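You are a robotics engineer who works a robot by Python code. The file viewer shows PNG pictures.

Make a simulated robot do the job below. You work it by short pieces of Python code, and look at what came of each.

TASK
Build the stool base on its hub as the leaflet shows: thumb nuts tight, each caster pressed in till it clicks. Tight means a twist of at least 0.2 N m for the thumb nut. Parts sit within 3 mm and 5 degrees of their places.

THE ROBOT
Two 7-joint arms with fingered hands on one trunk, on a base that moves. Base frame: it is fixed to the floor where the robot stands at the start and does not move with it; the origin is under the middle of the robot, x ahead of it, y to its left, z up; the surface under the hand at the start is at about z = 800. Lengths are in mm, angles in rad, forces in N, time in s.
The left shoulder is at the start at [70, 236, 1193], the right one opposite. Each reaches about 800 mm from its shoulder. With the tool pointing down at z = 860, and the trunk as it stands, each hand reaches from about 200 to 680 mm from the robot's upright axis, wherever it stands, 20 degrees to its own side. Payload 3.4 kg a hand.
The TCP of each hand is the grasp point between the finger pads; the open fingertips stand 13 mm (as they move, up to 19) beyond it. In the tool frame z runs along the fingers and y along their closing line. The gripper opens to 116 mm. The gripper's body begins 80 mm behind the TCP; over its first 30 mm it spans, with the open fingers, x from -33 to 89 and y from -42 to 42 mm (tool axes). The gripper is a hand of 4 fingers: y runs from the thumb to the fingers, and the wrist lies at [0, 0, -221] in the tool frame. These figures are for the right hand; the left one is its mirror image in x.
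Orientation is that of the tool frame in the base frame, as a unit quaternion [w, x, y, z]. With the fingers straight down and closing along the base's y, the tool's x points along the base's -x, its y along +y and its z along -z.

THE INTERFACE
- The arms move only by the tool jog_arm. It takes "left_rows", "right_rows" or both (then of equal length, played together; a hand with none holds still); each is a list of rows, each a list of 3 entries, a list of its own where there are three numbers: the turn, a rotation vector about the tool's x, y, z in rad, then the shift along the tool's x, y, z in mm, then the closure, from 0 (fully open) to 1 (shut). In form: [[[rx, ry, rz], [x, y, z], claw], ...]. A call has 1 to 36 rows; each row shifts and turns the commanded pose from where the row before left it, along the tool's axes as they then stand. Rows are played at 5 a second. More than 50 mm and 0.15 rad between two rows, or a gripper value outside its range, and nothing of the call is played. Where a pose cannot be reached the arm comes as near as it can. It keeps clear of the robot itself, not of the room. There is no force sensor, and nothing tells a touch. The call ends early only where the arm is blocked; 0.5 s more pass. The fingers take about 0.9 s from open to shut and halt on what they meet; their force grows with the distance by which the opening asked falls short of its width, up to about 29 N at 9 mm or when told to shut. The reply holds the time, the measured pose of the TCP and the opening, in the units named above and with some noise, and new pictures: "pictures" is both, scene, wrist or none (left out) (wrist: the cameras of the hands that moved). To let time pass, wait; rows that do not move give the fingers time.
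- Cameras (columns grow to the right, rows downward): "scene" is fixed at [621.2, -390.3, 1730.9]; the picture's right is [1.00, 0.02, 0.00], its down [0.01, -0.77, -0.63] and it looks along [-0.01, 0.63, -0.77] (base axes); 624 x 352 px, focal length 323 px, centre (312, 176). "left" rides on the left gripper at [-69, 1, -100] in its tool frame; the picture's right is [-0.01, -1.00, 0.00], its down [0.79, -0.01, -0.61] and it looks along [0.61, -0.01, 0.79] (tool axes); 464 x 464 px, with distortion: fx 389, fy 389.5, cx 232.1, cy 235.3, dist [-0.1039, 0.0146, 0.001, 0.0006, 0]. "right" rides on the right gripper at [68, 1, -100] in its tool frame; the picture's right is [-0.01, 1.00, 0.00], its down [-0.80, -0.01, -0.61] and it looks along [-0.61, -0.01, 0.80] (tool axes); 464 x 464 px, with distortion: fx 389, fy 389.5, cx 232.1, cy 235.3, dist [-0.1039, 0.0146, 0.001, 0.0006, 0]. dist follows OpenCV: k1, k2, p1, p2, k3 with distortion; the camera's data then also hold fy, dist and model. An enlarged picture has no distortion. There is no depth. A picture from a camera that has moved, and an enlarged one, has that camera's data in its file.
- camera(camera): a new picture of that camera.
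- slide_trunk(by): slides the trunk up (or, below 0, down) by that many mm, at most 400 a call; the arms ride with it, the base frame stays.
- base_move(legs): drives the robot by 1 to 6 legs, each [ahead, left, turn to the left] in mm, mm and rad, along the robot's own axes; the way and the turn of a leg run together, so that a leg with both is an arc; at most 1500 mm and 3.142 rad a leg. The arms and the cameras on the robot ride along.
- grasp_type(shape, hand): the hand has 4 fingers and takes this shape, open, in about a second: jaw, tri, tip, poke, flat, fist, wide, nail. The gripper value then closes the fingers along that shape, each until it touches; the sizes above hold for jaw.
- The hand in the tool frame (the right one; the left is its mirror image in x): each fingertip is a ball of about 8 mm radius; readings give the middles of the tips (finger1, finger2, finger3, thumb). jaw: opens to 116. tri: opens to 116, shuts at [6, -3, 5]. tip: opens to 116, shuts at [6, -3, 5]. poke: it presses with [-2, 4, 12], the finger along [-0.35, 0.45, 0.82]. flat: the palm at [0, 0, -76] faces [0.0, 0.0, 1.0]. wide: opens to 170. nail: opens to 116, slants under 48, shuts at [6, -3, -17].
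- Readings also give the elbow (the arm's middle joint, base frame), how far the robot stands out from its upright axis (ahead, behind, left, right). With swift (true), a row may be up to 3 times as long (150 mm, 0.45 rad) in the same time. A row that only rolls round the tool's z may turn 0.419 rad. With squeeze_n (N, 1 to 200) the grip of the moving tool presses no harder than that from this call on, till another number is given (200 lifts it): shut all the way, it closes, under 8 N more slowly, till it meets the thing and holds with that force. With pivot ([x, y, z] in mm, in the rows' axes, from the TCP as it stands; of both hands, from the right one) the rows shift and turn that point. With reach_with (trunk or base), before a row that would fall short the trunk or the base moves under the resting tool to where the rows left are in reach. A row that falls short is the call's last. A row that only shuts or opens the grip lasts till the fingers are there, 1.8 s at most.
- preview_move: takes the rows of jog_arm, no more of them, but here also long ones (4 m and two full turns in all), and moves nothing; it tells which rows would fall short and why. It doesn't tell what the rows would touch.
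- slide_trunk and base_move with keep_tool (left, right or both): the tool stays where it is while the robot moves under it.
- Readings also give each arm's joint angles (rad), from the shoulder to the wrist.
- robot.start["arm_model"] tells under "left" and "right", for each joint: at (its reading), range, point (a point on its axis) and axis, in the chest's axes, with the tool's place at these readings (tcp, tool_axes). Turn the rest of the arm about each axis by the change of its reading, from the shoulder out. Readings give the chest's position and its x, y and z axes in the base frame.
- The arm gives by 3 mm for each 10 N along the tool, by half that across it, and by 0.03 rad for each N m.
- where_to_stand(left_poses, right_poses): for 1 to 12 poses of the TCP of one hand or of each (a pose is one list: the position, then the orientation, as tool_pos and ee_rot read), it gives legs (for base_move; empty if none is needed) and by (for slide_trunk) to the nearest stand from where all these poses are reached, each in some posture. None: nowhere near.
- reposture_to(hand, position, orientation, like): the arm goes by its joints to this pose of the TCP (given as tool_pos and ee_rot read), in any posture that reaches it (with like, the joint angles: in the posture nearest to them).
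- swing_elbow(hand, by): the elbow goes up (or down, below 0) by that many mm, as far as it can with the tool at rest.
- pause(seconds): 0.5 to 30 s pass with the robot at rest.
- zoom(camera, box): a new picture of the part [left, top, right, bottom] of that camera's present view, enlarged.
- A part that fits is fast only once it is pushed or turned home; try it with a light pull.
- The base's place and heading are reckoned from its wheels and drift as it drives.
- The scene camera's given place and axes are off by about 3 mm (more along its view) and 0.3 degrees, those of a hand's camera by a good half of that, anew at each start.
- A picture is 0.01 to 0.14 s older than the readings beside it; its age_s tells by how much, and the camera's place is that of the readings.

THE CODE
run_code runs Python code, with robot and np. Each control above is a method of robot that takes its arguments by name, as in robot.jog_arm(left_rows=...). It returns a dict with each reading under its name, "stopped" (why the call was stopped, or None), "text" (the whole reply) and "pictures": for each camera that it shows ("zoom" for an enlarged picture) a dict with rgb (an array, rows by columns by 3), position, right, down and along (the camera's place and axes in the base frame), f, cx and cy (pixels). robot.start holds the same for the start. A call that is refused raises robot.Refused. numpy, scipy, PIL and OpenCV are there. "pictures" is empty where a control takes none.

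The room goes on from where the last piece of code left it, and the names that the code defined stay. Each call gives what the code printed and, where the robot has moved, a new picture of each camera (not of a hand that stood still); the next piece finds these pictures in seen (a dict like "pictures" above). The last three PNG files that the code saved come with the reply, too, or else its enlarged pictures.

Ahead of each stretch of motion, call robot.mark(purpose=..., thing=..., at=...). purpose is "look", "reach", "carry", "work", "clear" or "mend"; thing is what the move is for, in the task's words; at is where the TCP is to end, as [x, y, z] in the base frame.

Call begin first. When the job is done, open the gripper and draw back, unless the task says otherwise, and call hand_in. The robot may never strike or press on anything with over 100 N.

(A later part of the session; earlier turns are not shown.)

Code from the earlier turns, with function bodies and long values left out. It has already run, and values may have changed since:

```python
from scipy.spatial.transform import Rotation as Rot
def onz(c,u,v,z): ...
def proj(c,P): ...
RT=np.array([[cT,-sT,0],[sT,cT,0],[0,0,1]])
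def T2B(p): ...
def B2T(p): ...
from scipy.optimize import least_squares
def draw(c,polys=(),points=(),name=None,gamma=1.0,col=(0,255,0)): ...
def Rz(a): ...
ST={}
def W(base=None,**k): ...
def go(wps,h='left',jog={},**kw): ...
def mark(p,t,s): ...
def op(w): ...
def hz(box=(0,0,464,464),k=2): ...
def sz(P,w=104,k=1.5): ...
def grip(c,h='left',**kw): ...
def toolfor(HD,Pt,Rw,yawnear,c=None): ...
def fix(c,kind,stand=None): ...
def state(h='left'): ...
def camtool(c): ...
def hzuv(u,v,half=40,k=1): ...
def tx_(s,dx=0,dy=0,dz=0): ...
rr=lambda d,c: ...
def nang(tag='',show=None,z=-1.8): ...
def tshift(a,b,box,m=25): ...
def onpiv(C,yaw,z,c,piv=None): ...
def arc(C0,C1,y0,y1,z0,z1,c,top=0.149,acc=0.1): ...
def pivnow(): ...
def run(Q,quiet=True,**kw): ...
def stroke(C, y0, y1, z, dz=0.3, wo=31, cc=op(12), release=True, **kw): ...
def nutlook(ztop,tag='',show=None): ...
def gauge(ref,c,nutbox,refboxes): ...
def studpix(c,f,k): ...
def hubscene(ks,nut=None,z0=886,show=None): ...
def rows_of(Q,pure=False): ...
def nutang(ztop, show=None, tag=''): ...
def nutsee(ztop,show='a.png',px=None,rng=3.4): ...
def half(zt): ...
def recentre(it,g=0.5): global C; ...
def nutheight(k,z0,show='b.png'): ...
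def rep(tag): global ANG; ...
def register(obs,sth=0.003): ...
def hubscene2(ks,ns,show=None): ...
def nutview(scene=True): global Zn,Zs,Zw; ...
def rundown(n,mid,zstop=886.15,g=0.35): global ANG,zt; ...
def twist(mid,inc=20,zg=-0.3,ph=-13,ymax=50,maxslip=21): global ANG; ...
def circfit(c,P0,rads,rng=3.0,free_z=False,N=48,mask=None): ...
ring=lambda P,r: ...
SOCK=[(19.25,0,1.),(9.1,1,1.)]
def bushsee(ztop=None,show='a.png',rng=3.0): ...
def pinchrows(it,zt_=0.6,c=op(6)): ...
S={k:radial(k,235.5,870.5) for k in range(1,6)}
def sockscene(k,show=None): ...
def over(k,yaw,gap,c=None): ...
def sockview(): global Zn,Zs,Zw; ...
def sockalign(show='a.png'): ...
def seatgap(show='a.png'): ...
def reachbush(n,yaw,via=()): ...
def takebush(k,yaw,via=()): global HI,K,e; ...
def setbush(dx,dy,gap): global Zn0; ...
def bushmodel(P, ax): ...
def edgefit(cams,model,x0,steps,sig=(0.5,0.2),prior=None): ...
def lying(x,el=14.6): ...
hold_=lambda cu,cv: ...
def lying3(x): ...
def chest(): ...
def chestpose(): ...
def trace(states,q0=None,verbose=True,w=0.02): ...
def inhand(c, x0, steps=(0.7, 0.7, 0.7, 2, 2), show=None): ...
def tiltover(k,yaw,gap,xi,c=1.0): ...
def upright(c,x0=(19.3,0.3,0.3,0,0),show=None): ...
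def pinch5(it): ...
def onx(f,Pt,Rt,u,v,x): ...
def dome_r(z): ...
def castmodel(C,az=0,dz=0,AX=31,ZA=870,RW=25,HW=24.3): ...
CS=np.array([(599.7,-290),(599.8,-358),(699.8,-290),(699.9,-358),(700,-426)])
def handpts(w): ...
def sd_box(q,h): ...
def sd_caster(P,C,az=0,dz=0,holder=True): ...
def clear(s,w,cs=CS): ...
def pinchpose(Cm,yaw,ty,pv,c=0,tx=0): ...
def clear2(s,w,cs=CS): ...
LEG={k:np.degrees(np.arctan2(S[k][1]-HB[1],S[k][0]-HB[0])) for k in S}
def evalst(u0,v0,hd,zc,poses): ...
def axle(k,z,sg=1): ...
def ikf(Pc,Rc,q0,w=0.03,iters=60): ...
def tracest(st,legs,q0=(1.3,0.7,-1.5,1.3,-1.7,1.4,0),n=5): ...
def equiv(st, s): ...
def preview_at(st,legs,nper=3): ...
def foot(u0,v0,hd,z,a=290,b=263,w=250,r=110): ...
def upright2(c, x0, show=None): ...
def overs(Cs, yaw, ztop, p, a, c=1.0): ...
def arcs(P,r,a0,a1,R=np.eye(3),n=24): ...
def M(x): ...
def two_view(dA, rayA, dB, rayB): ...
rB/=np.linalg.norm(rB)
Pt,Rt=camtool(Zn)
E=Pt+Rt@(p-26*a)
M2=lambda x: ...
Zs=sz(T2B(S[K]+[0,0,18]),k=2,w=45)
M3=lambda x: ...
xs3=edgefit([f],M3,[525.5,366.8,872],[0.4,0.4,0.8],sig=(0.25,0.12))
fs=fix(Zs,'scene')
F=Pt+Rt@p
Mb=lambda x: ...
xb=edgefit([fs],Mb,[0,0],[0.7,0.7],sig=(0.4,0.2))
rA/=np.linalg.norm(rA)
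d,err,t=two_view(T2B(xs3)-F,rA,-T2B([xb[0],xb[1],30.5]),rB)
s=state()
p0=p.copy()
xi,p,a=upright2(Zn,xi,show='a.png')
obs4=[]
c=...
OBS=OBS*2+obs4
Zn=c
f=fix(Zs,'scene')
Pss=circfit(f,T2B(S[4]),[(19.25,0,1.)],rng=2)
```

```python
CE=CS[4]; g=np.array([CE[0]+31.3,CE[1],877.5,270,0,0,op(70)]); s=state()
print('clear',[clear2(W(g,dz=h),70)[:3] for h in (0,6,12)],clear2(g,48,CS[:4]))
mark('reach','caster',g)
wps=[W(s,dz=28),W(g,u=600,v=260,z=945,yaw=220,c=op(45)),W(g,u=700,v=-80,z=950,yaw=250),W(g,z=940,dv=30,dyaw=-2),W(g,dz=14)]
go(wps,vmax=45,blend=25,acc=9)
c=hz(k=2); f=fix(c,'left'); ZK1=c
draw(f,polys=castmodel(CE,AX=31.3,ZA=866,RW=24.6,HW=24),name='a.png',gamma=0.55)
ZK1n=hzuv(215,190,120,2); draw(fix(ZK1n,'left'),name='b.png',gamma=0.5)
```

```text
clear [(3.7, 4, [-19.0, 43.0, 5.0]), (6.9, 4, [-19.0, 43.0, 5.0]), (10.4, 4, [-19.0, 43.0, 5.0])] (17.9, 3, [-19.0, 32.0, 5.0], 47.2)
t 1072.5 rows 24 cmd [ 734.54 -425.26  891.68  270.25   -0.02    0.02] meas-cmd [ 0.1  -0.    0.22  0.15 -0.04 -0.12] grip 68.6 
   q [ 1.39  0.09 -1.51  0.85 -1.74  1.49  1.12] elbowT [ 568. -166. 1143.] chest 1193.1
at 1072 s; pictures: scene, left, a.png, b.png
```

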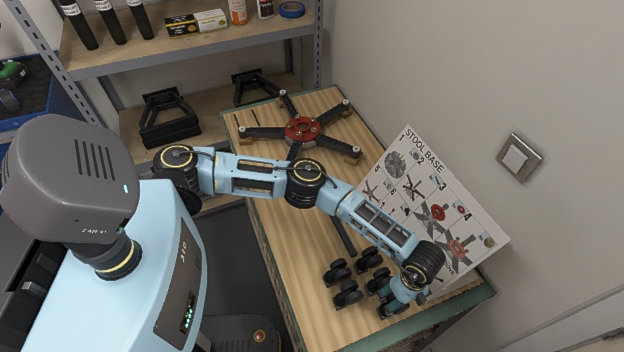

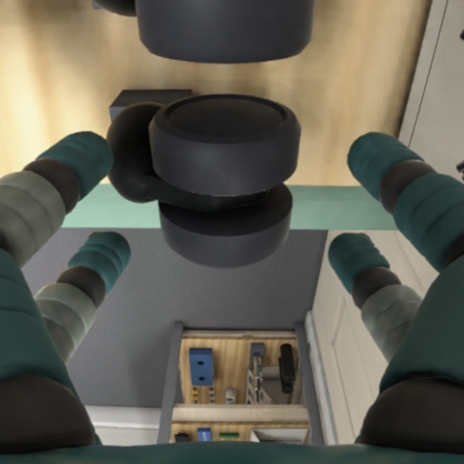

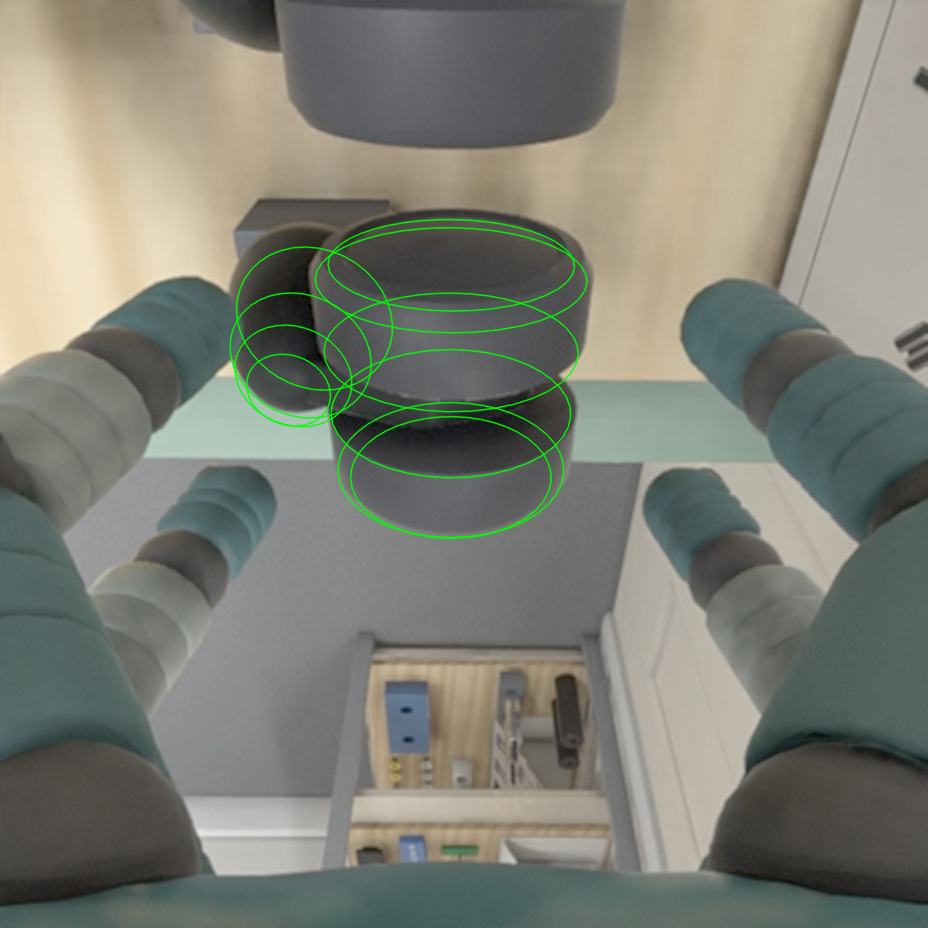

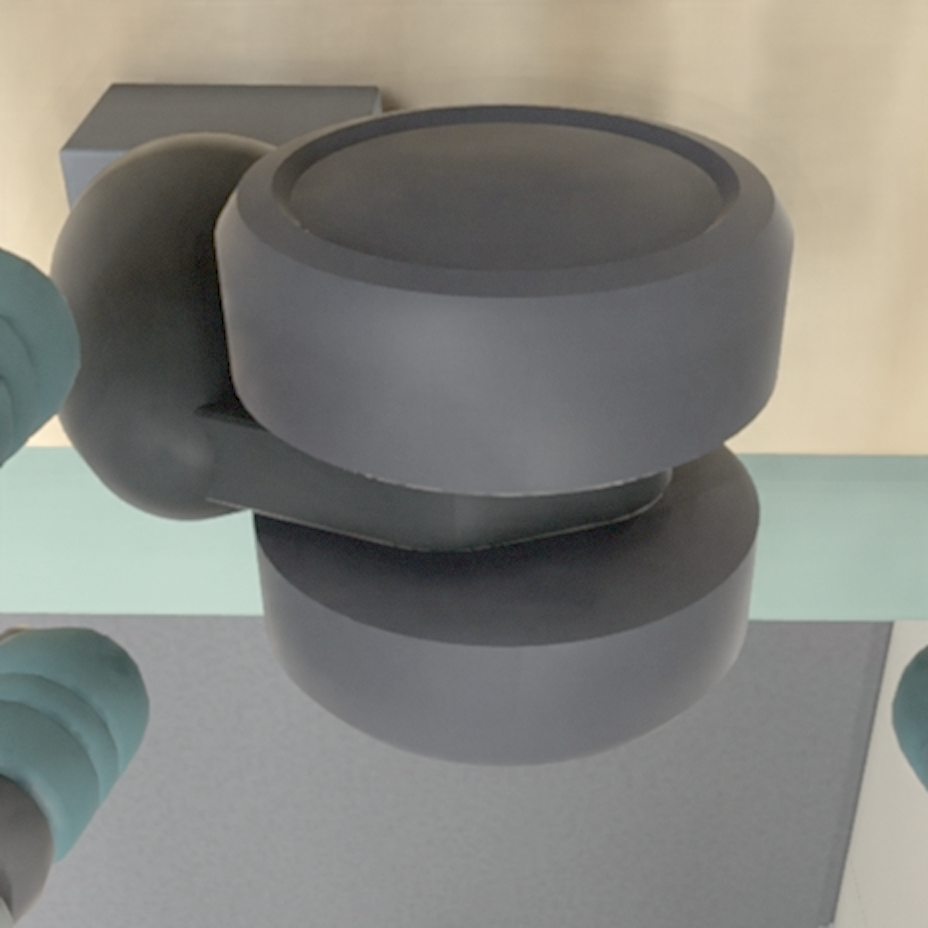

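```python
CP=dict(AX=31.3,ZA=26.5,RW=25.,YI=7.,YC=21.,YO=24.,RF=22.5,RR=19.3,RD=17.5)
def wheelarcs(P,R,cam,cp=None,n=28):
    # P: where the stem leaves the dome; R: columns = toward the wheels, sideways, up
    cp=cp or CP; A=P+R@np.array([cp['AX'],0,cp['ZA']]); q=R.T@(cam-A); sg=np.sign(q[1]); a0=np.arctan2(q[2],q[0])
    def ar(y,r,lo,hi):
        t=a0+np.radians(np.linspace(lo,hi,n)); return A+np.c_[r*np.cos(t),sg*y+0*t,r*np.sin(t)]@R.T
    return [ar(cp['YO'],cp['RF'],-100,100),ar(cp['YO'],cp['RR'],-180,180),ar(cp['YI'],cp['RW'],-75,75),ar(-cp['YI'],cp['RW'],-80,80),ar(-cp['YC'],cp['RW'],-65,65),ar(cp['YO'],cp['RF'],100,260),ar(cp['YC'],cp['RW'],75,100),ar(cp['YC'],cp['RW'],-100,-75)]
def Rc(az,rx=0,ry=0): return RT@Rz(np.radians(az))@Rot.from_euler('XY',[rx,ry],degrees=True).as_matrix()
fk1=fix(ZK1n,'left')
CSB=sz(T2B([620,-358,870]),w=42,k=2); fsb=fix(CSB,'scene')
keys=['RW','YI','YC','YO','RF','RR']
x=edgefit([fk1],lambda x:wheelarcs(T2B(x[:3]),Rc(x[3]),fk1['position']),[700,-424,841,0],[1,1.5,1.5,1],sig=(0.8,0.4,0.15)); print(x)
draw(fk1,polys=wheelarcs(T2B(x[:3]),Rc(x[3]),fk1['position']),name='a.png',gamma=0.5); xk=x
x=edgefit([fsb],lambda x:wheelarcs(T2B([x[0],x[1],839.5]),Rc(x[2]),fsb['position']),[599.8,-358,0],[1,1,1],sig=(0.8,0.4,0.2)); print(x); xsb=x
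draw(fsb,polys=wheelarcs(T2B([x[0],x[1],839.5]),Rc(x[2]),fsb['position']),name='b.png',gamma=0.5)
```

```text
[ 700.3  -423.83  841.81    0.95]
[ 600.4  -357.85    1.04]
at 1072 s; pictures: a.png, b.png
```

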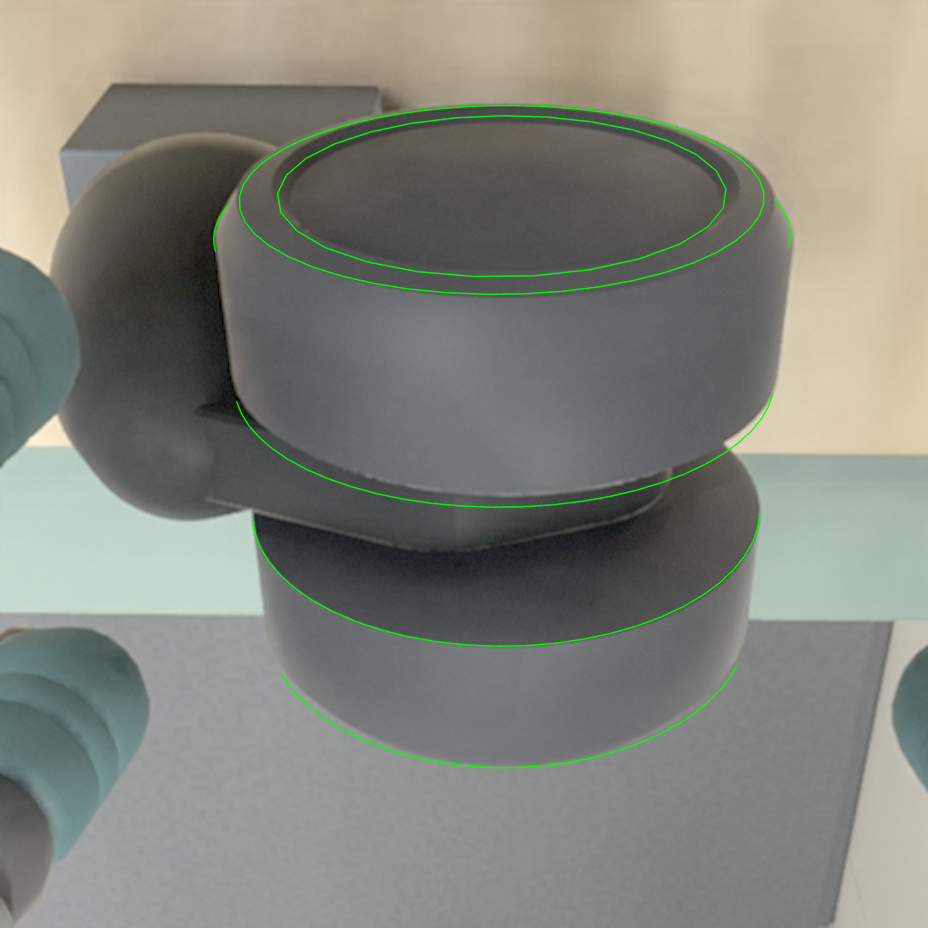

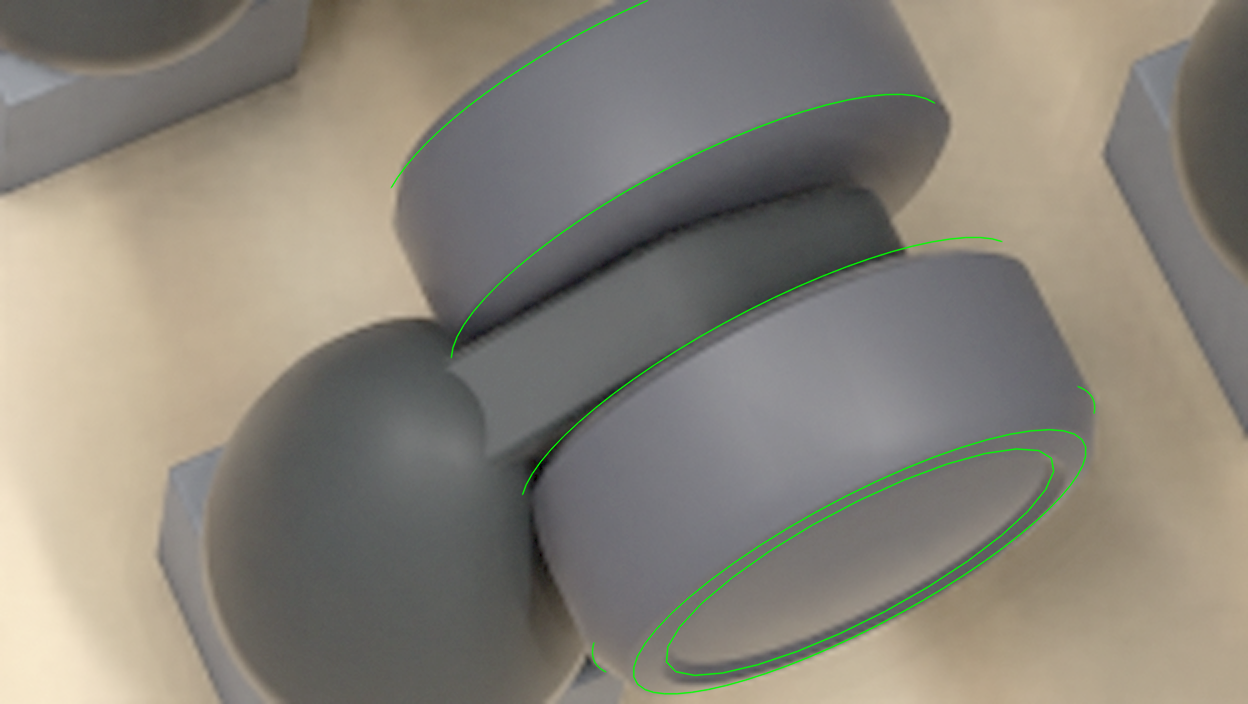

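```python
PH={'face':[(237,200),(245,228),(300,262),(400,288),(505,297),(620,288),(720,257),(765,226),(777,203)],
'rec':[(270,185),(285,217),(330,244),(420,265),(505,270),(600,264),(680,242),(725,215),(740,187),(715,152),(640,122),(380,120),(300,150)],
'nin':[(245,412),(300,452),(400,484),(500,494),(600,484),(700,455),(760,412)],
'fin':[(258,540),(300,592),(400,633),(505,645),(620,631),(710,593),(752,545),(760,510),(750,475),(725,446)],
'fout':[(300,695),(380,741),(505,764),(630,741),(715,690)],'nch':[(215,238),(794,240)]}
PS={'face':[(640,665),(690,587),(790,512),(900,458),(1000,432),(1060,432),(1090,450)],
'nin':[(535,490),(580,425),(680,348),(800,286),(920,254),(990,252),(1022,262)],
'fin':[(455,340),(510,268),(620,190),(740,127),(860,96),(920,96),(948,118),(935,160),(895,212)],
'fout':[(397,195),(420,140),(500,68),(600,8)],'rec':[(720,682),(850,640),(960,578),(1040,510),(1063,470)]}
def circ3(P,R,cam,cp,name):
    A=P+R@np.array([cp['AX'],0,cp['ZA']]); sg=np.sign((R.T@(cam-A))[1]); t=np.linspace(0,2*np.pi,241)
    y,r={'face':(cp['YO'],cp['RF']),'rec':(cp['YR'],cp['RR']),'nin':(cp['YI'],cp['RI']),'fin':(-cp['YI'],cp['RI']),'fout':(-cp['YC'],cp['RW']),'nch':(cp['YC'],cp['RW'])}[name]
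    return A+np.c_[r*np.cos(t),sg*y+0*t,r*np.sin(t)]@R.T
def pdist(uv,pts):
    pts=np.array(pts,float); a,b=uv[:-1],uv[1:]; e=b-a; w=pts[:,None]-a[None]; t=np.clip((w*e).sum(2)/(e*e).sum(1),0,1); d=w-t[...,None]*e; n=np.linalg.norm(d,axis=2); j=n.argmin(1); i=np.arange(len(pts))
    return n[i,j]*np.sign(e[j,0]*w[i,j,1]-e[j,1]*w[i,j,0])
keys=['RW','RI','YI','YC','YO','RF','YR','RR']; CP.update(RI=25.,YR=25.,RR=20.,YI=7.5,RF=23.)
def res(x):
    cp=dict(CP); cp.update(zip(keys,x[9:])); out=[]
    for c,PP,P,R in ((fk1,PH,T2B(x[:3]),Rc(x[3],x[7])),(fsb,PS,T2B([x[4],x[5],840.5]),Rc(x[6],x[8]))):
        k=np.linalg.norm(P-c['position'])/c['f']
        for nm in PP: out+=list(pdist(proj(c,circ3(P,R,c['position'],cp,nm)),PP[nm])*k/0.15)
    return np.r_[out,x[7]/0.7,x[8]/0.7]
r_=least_squares(res,np.r_[700.3,-423.8,841.8,0.5,600.4,-357.9,0.5,0,0,[CP[k] for k in keys]],loss='soft_l1'); print(r_.x[:9].round(2),dict(zip(keys,r_.x[9:].round(2))),np.abs(r_.fun).max()*0.15,r_.fun.std()*0.15)
CP.update(zip(keys,r_.x[9:])); XF=r_.x.copy()
draw(fk1,polys=[circ3(T2B(XF[:3]),Rc(XF[3],XF[7]),fk1['position'],CP,n) for n in PH],name='a.png',gamma=0.5)
for nm,uv,z in (('hold top L',(61,150),839.5),('hold bot L',(113,85),815.3),('hold bot R',(378,86),815.3)): print(nm,B2T(onz(fk1,*uv,z)))
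CSB2=sz(T2B([605,-362,850]),w=36,k=2); draw(fix(CSB2,'scene'),name='b.png',gamma=0.5)
```

```text
[ 700.41 -422.72  842.55    0.52  600.42 -358.56   -0.01   -0.17   -1.13] {'RW': np.float64(24.86), 'RI': np.float64(24.83), 'YI': np.float64(7.53), 'YC': np.float64(21.05), 'YO': np.float64(23.34), 'RF': np.float64(22.96), 'YR': np.float64(23.97), 'RR': np.float64(19.9)} 1.5687222748753873 0.3448232579980985
hold top L [ 684.34 -406.61  839.5 ]
hold bot L [ 684.15 -407.05  815.3 ]
hold bot R [ 715.55 -406.69  815.3 ]
at 1072 s; pictures: a.png, b.png
```

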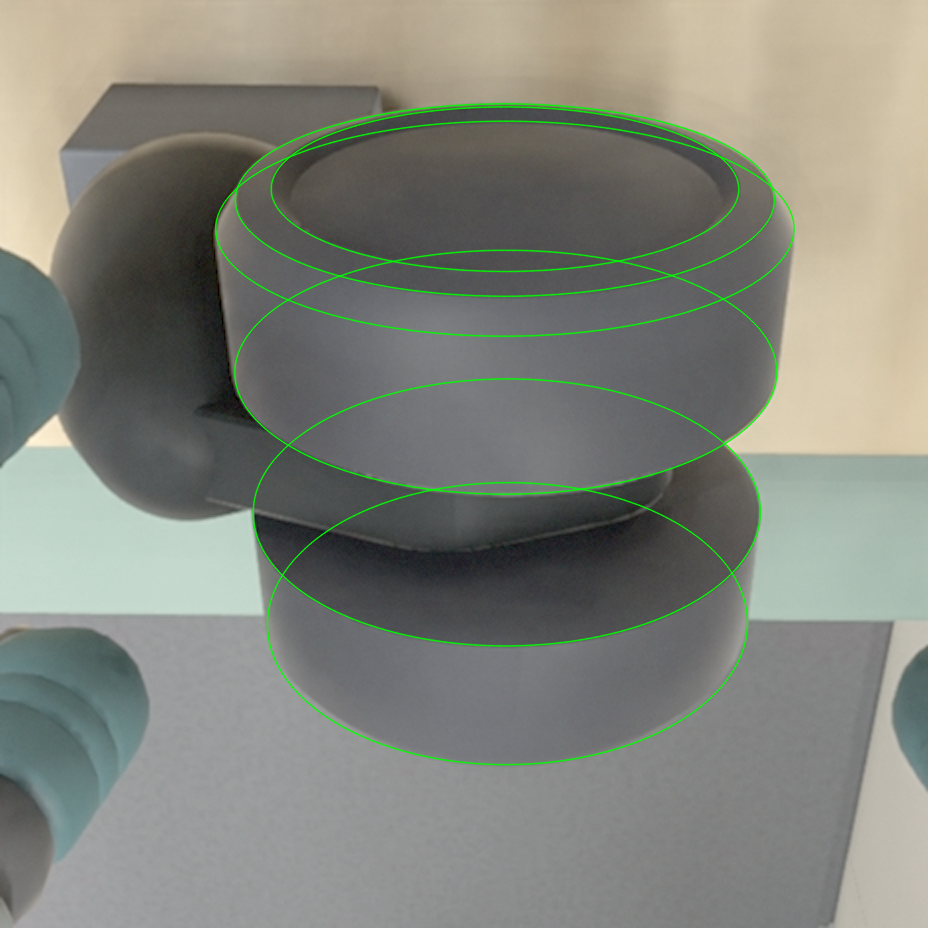

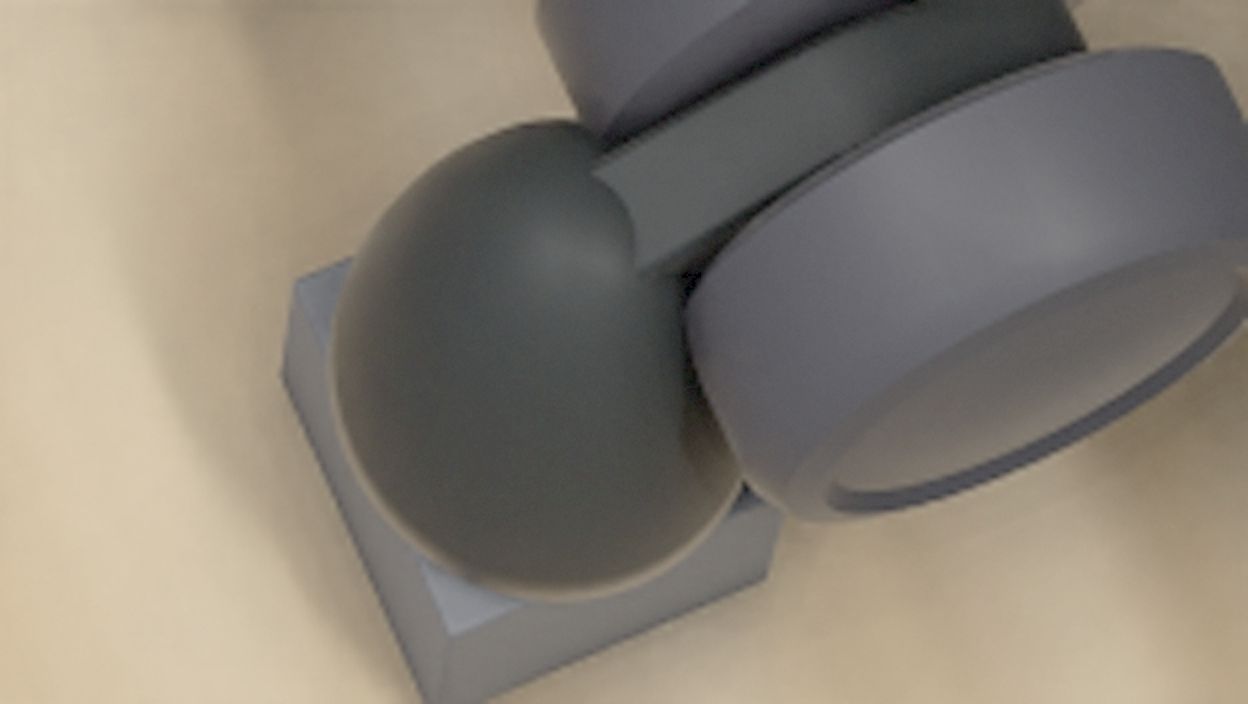

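```python
CP.update(AX=32.,ZA=29.5,RW=24.9,RI=24.9)
DH=[(200,133),(140,146),(100,172),(70,215),(53,260),(60,420),(80,458),(110,490),(150,513),(190,520),(235,513),(250,138)]
DS=[(332,370),(350,445),(400,522),(470,578),(560,600),(650,581),(720,522),(345,300),(385,220),(440,165),(500,130),(560,119),(585,124)]
fsb2=fix(CSB2,'scene')
def domeprof(d):
    R0,z0,H,pw,qw=d; t=np.linspace(0,np.pi/2,22); return np.c_[R0*np.cos(t)**(2/pw)*(t<1.57),z0+(H-z0)*np.sin(t)**(2/qw)]
def domepts(P,R,d):
    pr=domeprof(d); t=np.linspace(0,2*np.pi,60,endpoint=False)
    return P+np.c_[np.outer(pr[:,0],np.cos(t)).ravel(),np.outer(pr[:,0],np.sin(t)).ravel(),np.repeat(pr[:,1],60)]@R.T
from scipy.spatial import ConvexHull
def domesil(c,P,R,d):
    X=domepts(P,R,d); uv=proj(c,X); h=ConvexHull(uv).vertices; h=np.r_[h,h[0]]; return X[h],uv[h]
def res(x):
    out=[]
    for c,pts,P in ((fk1,DH,T2B([699.8+x[7],-422.7,839.5])),(fsb2,DS,T2B([x[5],x[6],839.5]))):
        k=np.linalg.norm(P-c['position'])/c['f']; out+=list(pdist(domesil(c,P,RT,x[:5])[1],pts)*k/0.15)
    return np.r_[out,x[7]/0.5,(x[1]-0.7)/0.7]
r_=least_squares(res,[17.5,0.7,36.5,2,2,599.8,-358,0],diff_step=None,x_scale=[1,1,1,.2,.2,1,1,1],loss='soft_l1'); print(r_.x.round(2),(r_.fun*0.15).round(1)); DOME=r_.x[:5].copy()
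print(domeprof(DOME).round(1)[::2].tolist())
draw(fk1,polys=[domesil(fk1,T2B([699.8+r_.x[7],-422.7,839.5]),RT,DOME)[0]],name='a.png',gamma=0.5)
draw(fsb2,polys=[domesil(fsb2,T2B([r_.x[5],r_.x[6],839.5]),RT,DOME)[0]],name='b.png',gamma=0.5)
```

```text
code235:6: RuntimeWarning: divide by zero encountered in power
  R0,z0,H,pw,qw=d; t=np.linspace(0,np.pi/2,22); return np.c_[R0*np.cos(t)**(2/pw)*(t<1.57),z0+(H-z0)*np.sin(t)**(2/qw)]
code235:9: RuntimeWarning: invalid value encountered in matmul
  return P+np.c_[np.outer(pr[:,0],np.cos(t)).ravel(),np.outer(pr[:,0],np.sin(t)).ravel(),np.repeat(pr[:,1],60)]@R.T
Traceback (most recent call last):
  File "code235", line 18, in <module>
    r_=least_squares(res,[17.5,0.7,36.5,2,2,599.8,-358,0],diff_step=None,x_scale=[1,1,1,.2,.2,1,1,1],loss='soft_l1'); print(r_.x.round(2),(r_.fun*0.15).round(1)); DOME=r_.x[:5].copy()
  File "code235", line 16, in res
    k=np.linalg.norm(P-c['position'])/c['f']; out+=list(pdist(domesil(c,P,RT,x[:5])[1],pts)*k/0.15)
                                                              ~~~~~~~^^^^^^^^^^^^^^
  File "code235", line 12, in domesil
    X=domepts(P,R,d); uv=proj(c,X); h=ConvexHull(uv).vertices; h=np.r_[h,h[0]]; return X[h],uv[h]
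                                      ~~~~~~~~~~^^^^
ValueError: Points cannot contain NaN
at 1072 s; pictures: none, as the robot has not moved
```

```python
r_=least_squares(res,[17.5,0.7,36.5,2,2,599.8,-358,0],x_scale=[1,1,1,.2,.2,1,1,1],loss='soft_l1',bounds=([15,-1,30,1.2,1.2,595,-363,-2],[20,4,42,4,4,605,-353,2])); print(r_.x.round(2),(r_.fun*0.15).round(1)); DOME=r_.x[:5].copy()
print(domeprof(DOME).round(1)[::2].tolist())
draw(fk1,polys=[domesil(fk1,T2B([699.8+r_.x[7],-422.7,839.5]),RT,DOME)[0]],name='a.png',gamma=0.5)
draw(fsb2,polys=[domesil(fsb2,T2B([r_.x[5],r_.x[6],839.5]),RT,DOME)[0]],name='b.png',gamma=0.5)
```

```text
[  18.41    0.8    37.13    2.26    1.48  600.51 -358.65    0.37] [ 0.   0.  -0.1 -0.  -0.1 -0.   0.1  0.1 -0.  -0.1 -0.1 -0.  -0.3  0.1  0.3 -0.  -0.1 -0.   0.3  0.   0.   0.1 -0.  -0.1  0.2  0.1  0. ]
[[18.4, 0.8], [18.2, 3.6], [17.7, 7.8], [16.8, 12.6], [15.5, 17.6], [14.0, 22.4], [12.1, 26.9], [10.0, 30.7], [7.5, 33.8], [4.9, 35.9], [1.9, 37.0]]
at 1072 s; pictures: a.png, b.png
```

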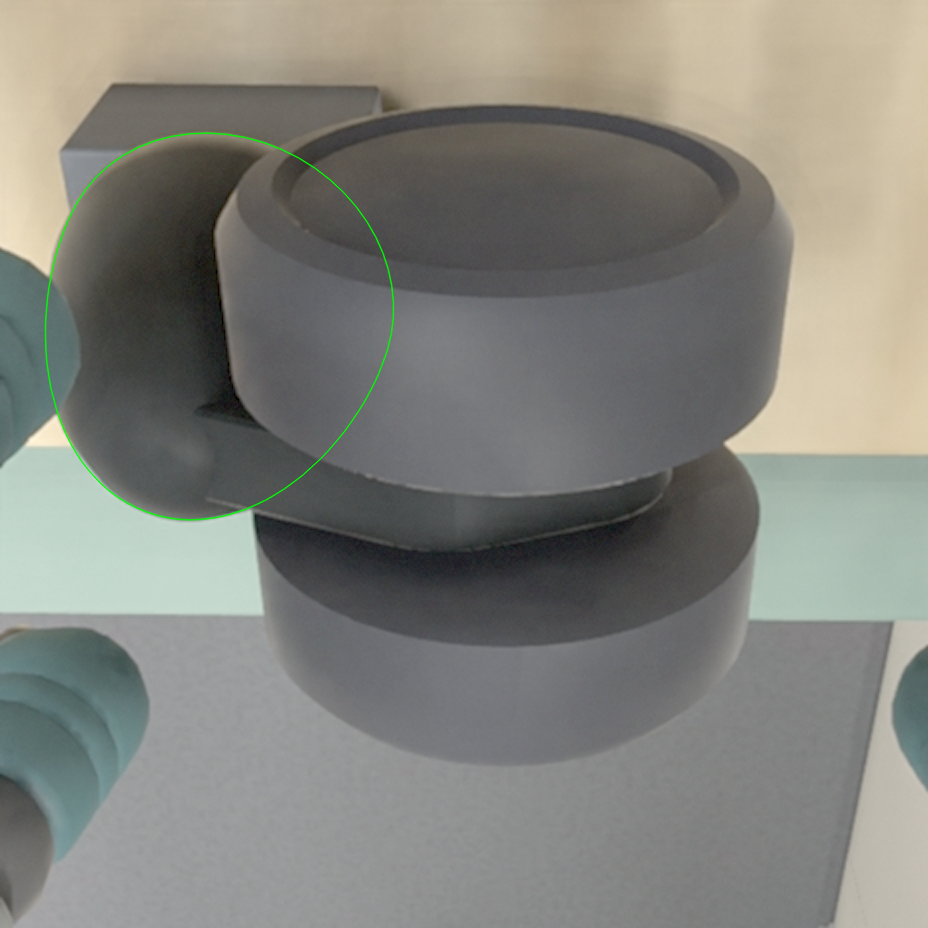

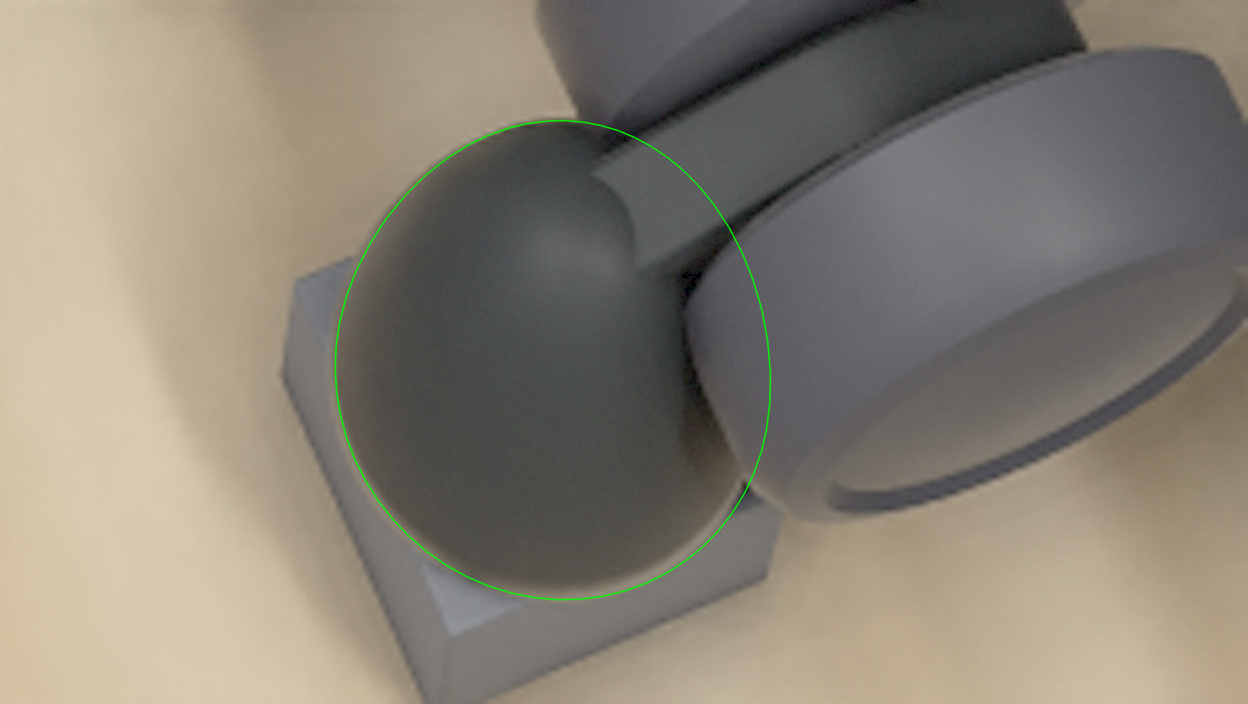

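```python
CP.update(AX=31.4)
def wheelarcs(P,R,cam,cp=None,n=26):
    cp=cp or CP; A=P+R@np.array([cp['AX'],0,cp['ZA']]); q=R.T@(cam-A); sg=np.sign(q[1]); a0=np.arctan2(q[2],q[0])
    def ar(y,r,lo,hi,n=n):
        t=a0+np.radians(np.linspace(lo,hi,n)); return A+np.c_[r*np.cos(t),sg*y+0*t,r*np.sin(t)]@R.T
    return [ar(cp['YO'],cp['RF'],-70,70),ar(cp['YR'],cp['RR'],-80,80),ar(cp['YI'],cp['RW'],-60,60),ar(-cp['YI'],cp['RW'],-70,70),ar(-cp['YC'],cp['RW'],-55,55),ar(cp['YO'],cp['RF'],140,220)]
def domearcs(c,P,R):
    # silhouette points of the dome, in the caster's own axes, away from the wheels
    X,uv=domesil(c,P,R,DOME); L=(X[:-1]-P)@R; ok=L[:,0]<4; i0=np.argmin(ok); L=np.roll(L,-i0,0); ok=np.roll(ok,-i0); L=L[ok]
    d=np.r_[0,np.cumsum(np.linalg.norm(np.diff(proj(c,P+L@R.T),axis=0),axis=1))]; t=np.linspace(0,d[-1],45)
    L=np.c_[[np.interp(t,d,L[:,i]) for i in range(3)]].T; return [L[:15],L[15:30],L[30:]]
def castfit(c,P0,R0,show=None,sig=(0.7,0.3,0.12),dome=(0,1,2),kind='left',sd=(3,3,3),extra=()):
    f=fix(c,kind); A0=np.array([CP['AX'],0,CP['ZA']]); DA=domearcs(f,P0,R0)
    def pose(x):
        R=R0@Rot.from_rotvec(np.radians(x[3:])).as_matrix(); return P0+R0@(A0+x[:3])-R@A0,R
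    def M(x):
        P,R=pose(x); return wheelarcs(P,R,f['position'])+[P+DA[i]@R.T for i in dome]
    x=edgefit([f],M,np.zeros(6),[1,1,1,1,1,1],sig=sig,prior=lambda x:0.004*((x[3:]/np.array(sd))**2).sum())
    x=edgefit([f],M,x,[.3,.3,.3,.5,.5,.5],sig=sig[-1:],prior=lambda x:0.004*((x[3:]/np.array(sd))**2).sum())
    if show: draw(f,polys=M(x)+list(extra),name=show,gamma=0.5)
    return pose(x)
def cdesc(P,R):
    e=Rot.from_matrix(RT.T@R).as_euler('ZXY',degrees=True); return 'stem root %s axle %s heading %.1f roll %.1f pitch %.1f'%(B2T(P).round(1),B2T(P+R@[CP['AX'],0,CP['ZA']]).round(1),*e)
def intool(c,P,R):
    Pt,Rt=camtool(c); return Rt.T@(P-Pt),Rt.T@R
def tdesc(HD):
    R0=np.array([[0,1,0],[-1,0,0],[0,0,-1.]])*np.array([1,-1,1])
    R0=np.array([[0,-1,0],[-1,0,0],[0,0,-1.]]) if HD[1][1,0]<0 else np.array([[0,1,0],[1,0,0],[0,0,-1.]])
    return 'in tool: axle %s turn(roll,pitch,yaw) %s'%((HD[0]+HD[1]@[CP['AX'],0,CP['ZA']]).round(2),np.degrees(Rot.from_matrix(R0.T@HD[1]).as_rotvec()).round(1))
c=hzuv(215,190,120,2); P,R=castfit(c,T2B([700.2,-422.7,839.5]),Rc(0.5),show='b.png'); HD=intool(c,P,R); print(cdesc(P,R),tdesc(HD))
A=HD[0]+HD[1]@[CP['AX'],0,CP['ZA']]; d=A-[0,0.2,7.0]; print(d); assert np.abs(d[:2]).max()<5
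s=state(); go([tx_(s,d[0],d[1],d[2]*0.5),tx_(s,*d)],vmax=7,blend=2,acc=5)
c=hzuv(215,200,125,2); Pt,Rt=camtool(c); P,R=castfit(c,Pt+Rt@(HD[0]-d),Rt@HD[1],show='a.png'); HD=intool(c,P,R); print(cdesc(P,R),tdesc(HD))
```

```text
stem root [ 700.2 -423.2  839.1] axle [ 731.8 -422.8  868.4] heading 0.5 roll -0.2 pitch 0.4 in tool: axle [-0.99  1.74 24.59] turn(roll,pitch,yaw) [-0.3  0.3  0.2]
[-0.99  1.54 17.59]
t 1073.7 rows 4 cmd [ 732.05 -424.51  874.27  270.21   -0.03    0.02] meas-cmd [-1.56 -0.32  0.43  0.19 -0.03 -0.12] grip 68.6 
   q [ 1.36  0.08 -1.52  0.84 -1.75  1.46  1.11] elbowT [ 565. -170. 1139.] chest 1193.1
stem root [ 699.6 -427.2  838.2] axle [ 731.3 -426.8  867.3] heading 0.4 roll -0.4 pitch 0.6 in tool: axle [ 0.32 -0.49  7.44] turn(roll,pitch,yaw) [-0.5  0.6  0.2]
at 1074 s; pictures: scene, left, b.png, a.png
```

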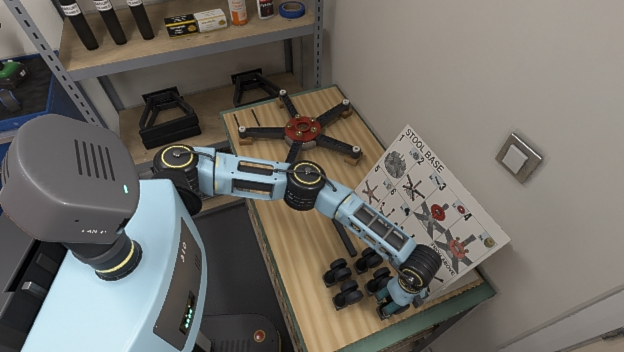

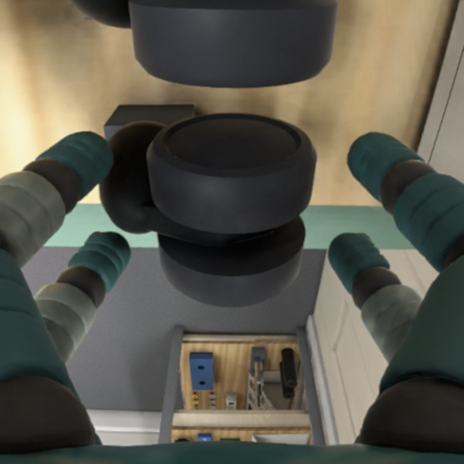

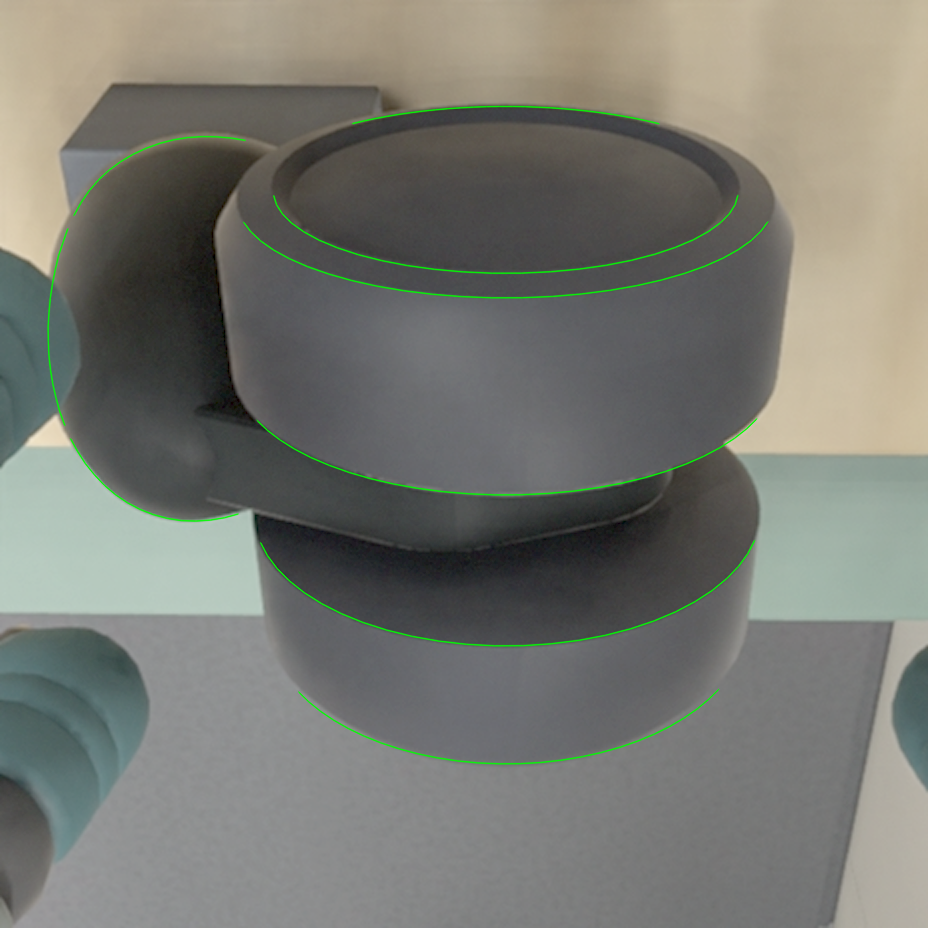

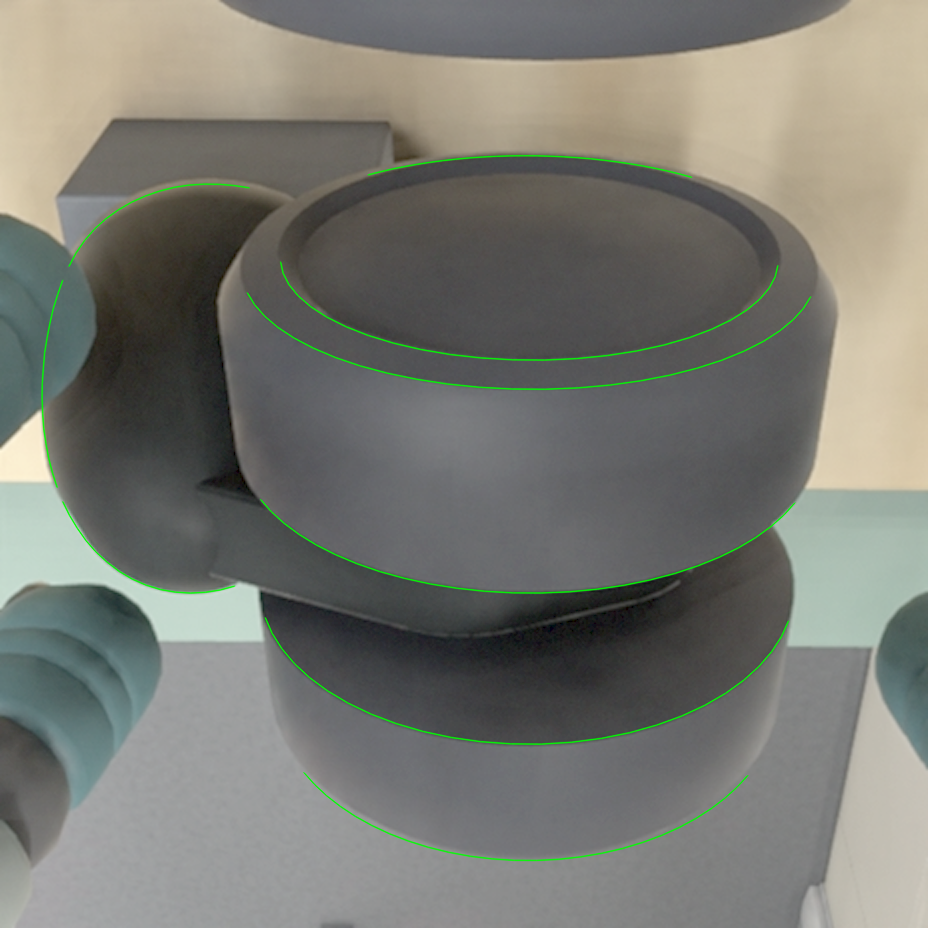

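```python
HD0=HD; grip(op(30),squeeze_n=16); print(ST['left_fingertips'])
c=hzuv(215,200,125,2); Pt,Rt=camtool(c); P,R=castfit(c,Pt+Rt@HD[0],Rt@HD[1],show='a.png',dome=(0,2)); HD=intool(c,P,R); print(cdesc(P,R),tdesc(HD)); ZG0=c
cs=sz(T2B([720,-426,870]),w=60,k=2); draw(cs,name='b.png',gamma=0.6)
```

```text
t 1074.9 rows 1 cmd [ 732.05 -424.51  874.27  270.21   -0.03    0.02] meas-cmd [-1.29 -0.44  0.43  0.19 -0.03 -0.12] grip 45.1 
   q [ 1.36  0.08 -1.52  0.84 -1.75  1.46  1.11] elbowT [ 565. -170. 1139.] chest 1193.1
[[-19.0, 29.8, 4.1], [19.2, 29.9, 4.2], [18.9, -30.1, 4.3], [-18.4, -30.3, 3.8]]
stem root [ 699.7 -427.8  838.5] axle [ 731.  -427.1  868.1] heading 1.0 roll -0.1 pitch -0.2 in tool: axle [0.55 0.19 6.71] turn(roll,pitch,yaw) [-0.2 -0.2  0.7]
at 1075 s; pictures: scene, left, a.png, b.png
```

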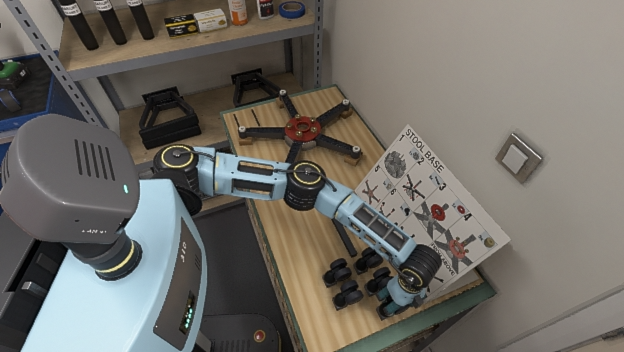

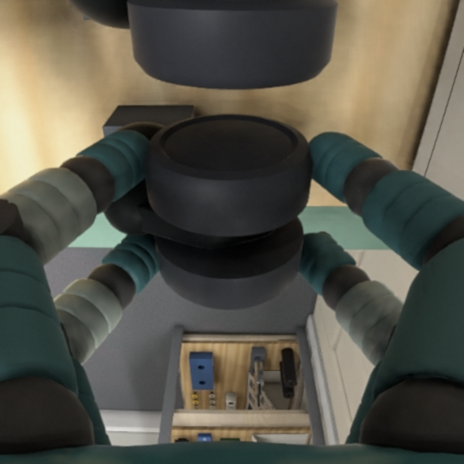

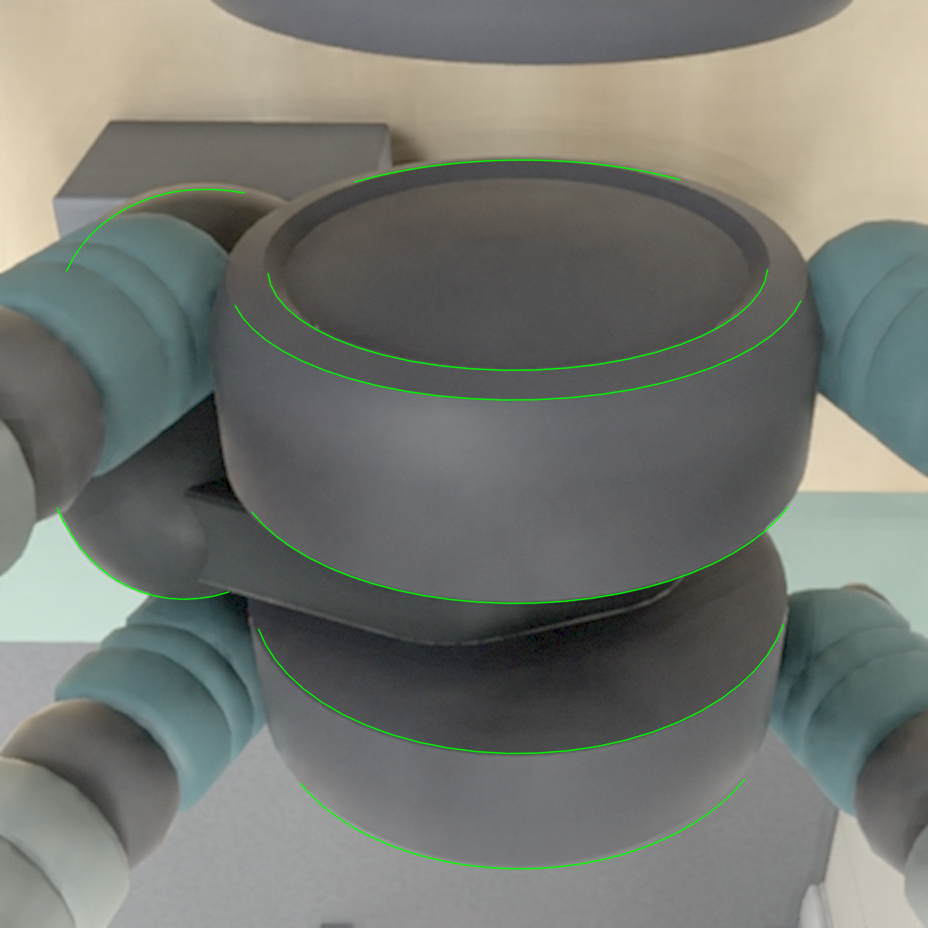

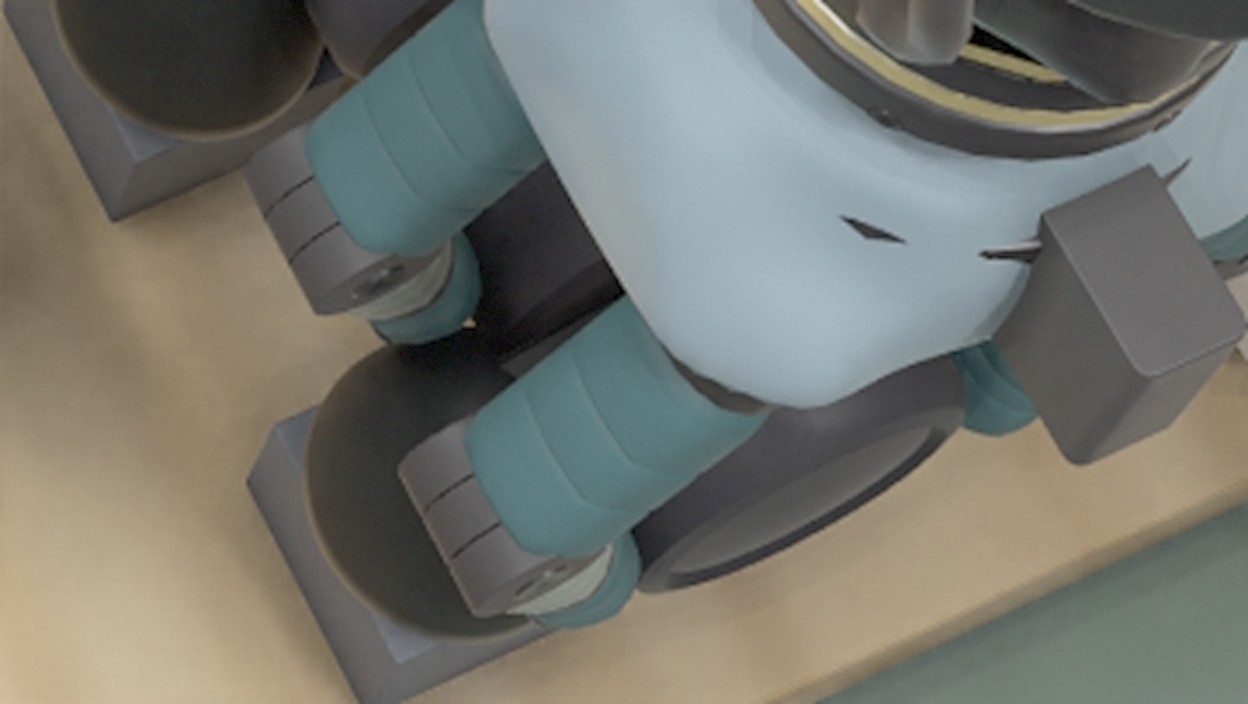

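```python
def castover(k,HD,zroot,yawnear,daz=0):
    return toolfor(HD,[S[k][0],S[k][1],zroot],Rc(LEG[k]+daz),yawnear)
ZBT=878.8
print(castover(4,HD,ZBT+30,252)); mark('carry','caster',castover(4,HD,ZBT+12,252))
s=state(); go([W(s,dz=26),W(s,dz=50)],vmax=8,blend=1,acc=3.5)
c=hzuv(215,200,125,2); Pt,Rt=camtool(c); P,R=castfit(c,Pt+Rt@HD[0],Rt@HD[1],show='a.png',dome=(0,2)); HD=intool(c,P,R); print(cdesc(P,R),tdesc(HD),ST['left_fingertips'])
cs=sz(T2B([720,-426,890]),w=60,k=2); draw(cs,name='b.png',gamma=0.6)
```

```text
[488.29 377.33 945.01 431.43  -0.22  -0.2    0.74]
t 1076.9 rows 8 cmd [ 732.49 -424.4   924.08  270.25   -0.04    0.  ] meas-cmd [ 0.42  0.18 -0.28  0.16 -0.02 -0.1 ] grip 45.1 
   q [ 1.44  0.11 -1.49  0.91 -1.72  1.54  1.14] elbowT [ 573. -164. 1157.] chest 1193.1
stem root [ 700.5 -426.   888.1] axle [ 731.9 -425.7  917.7] heading 0.8 roll 0.2 pitch -0.1 in tool: axle [0.24 0.31 6.52] turn(roll,pitch,yaw) [ 0.2 -0.2  0.6] [[-19.0, 29.8, 4.1], [19.2, 29.9, 4.2], [18.9, -30.1, 4.3], [-18.4, -30.3, 3.8]]
at 1077 s; pictures: scene, left, a.png, b.png
```

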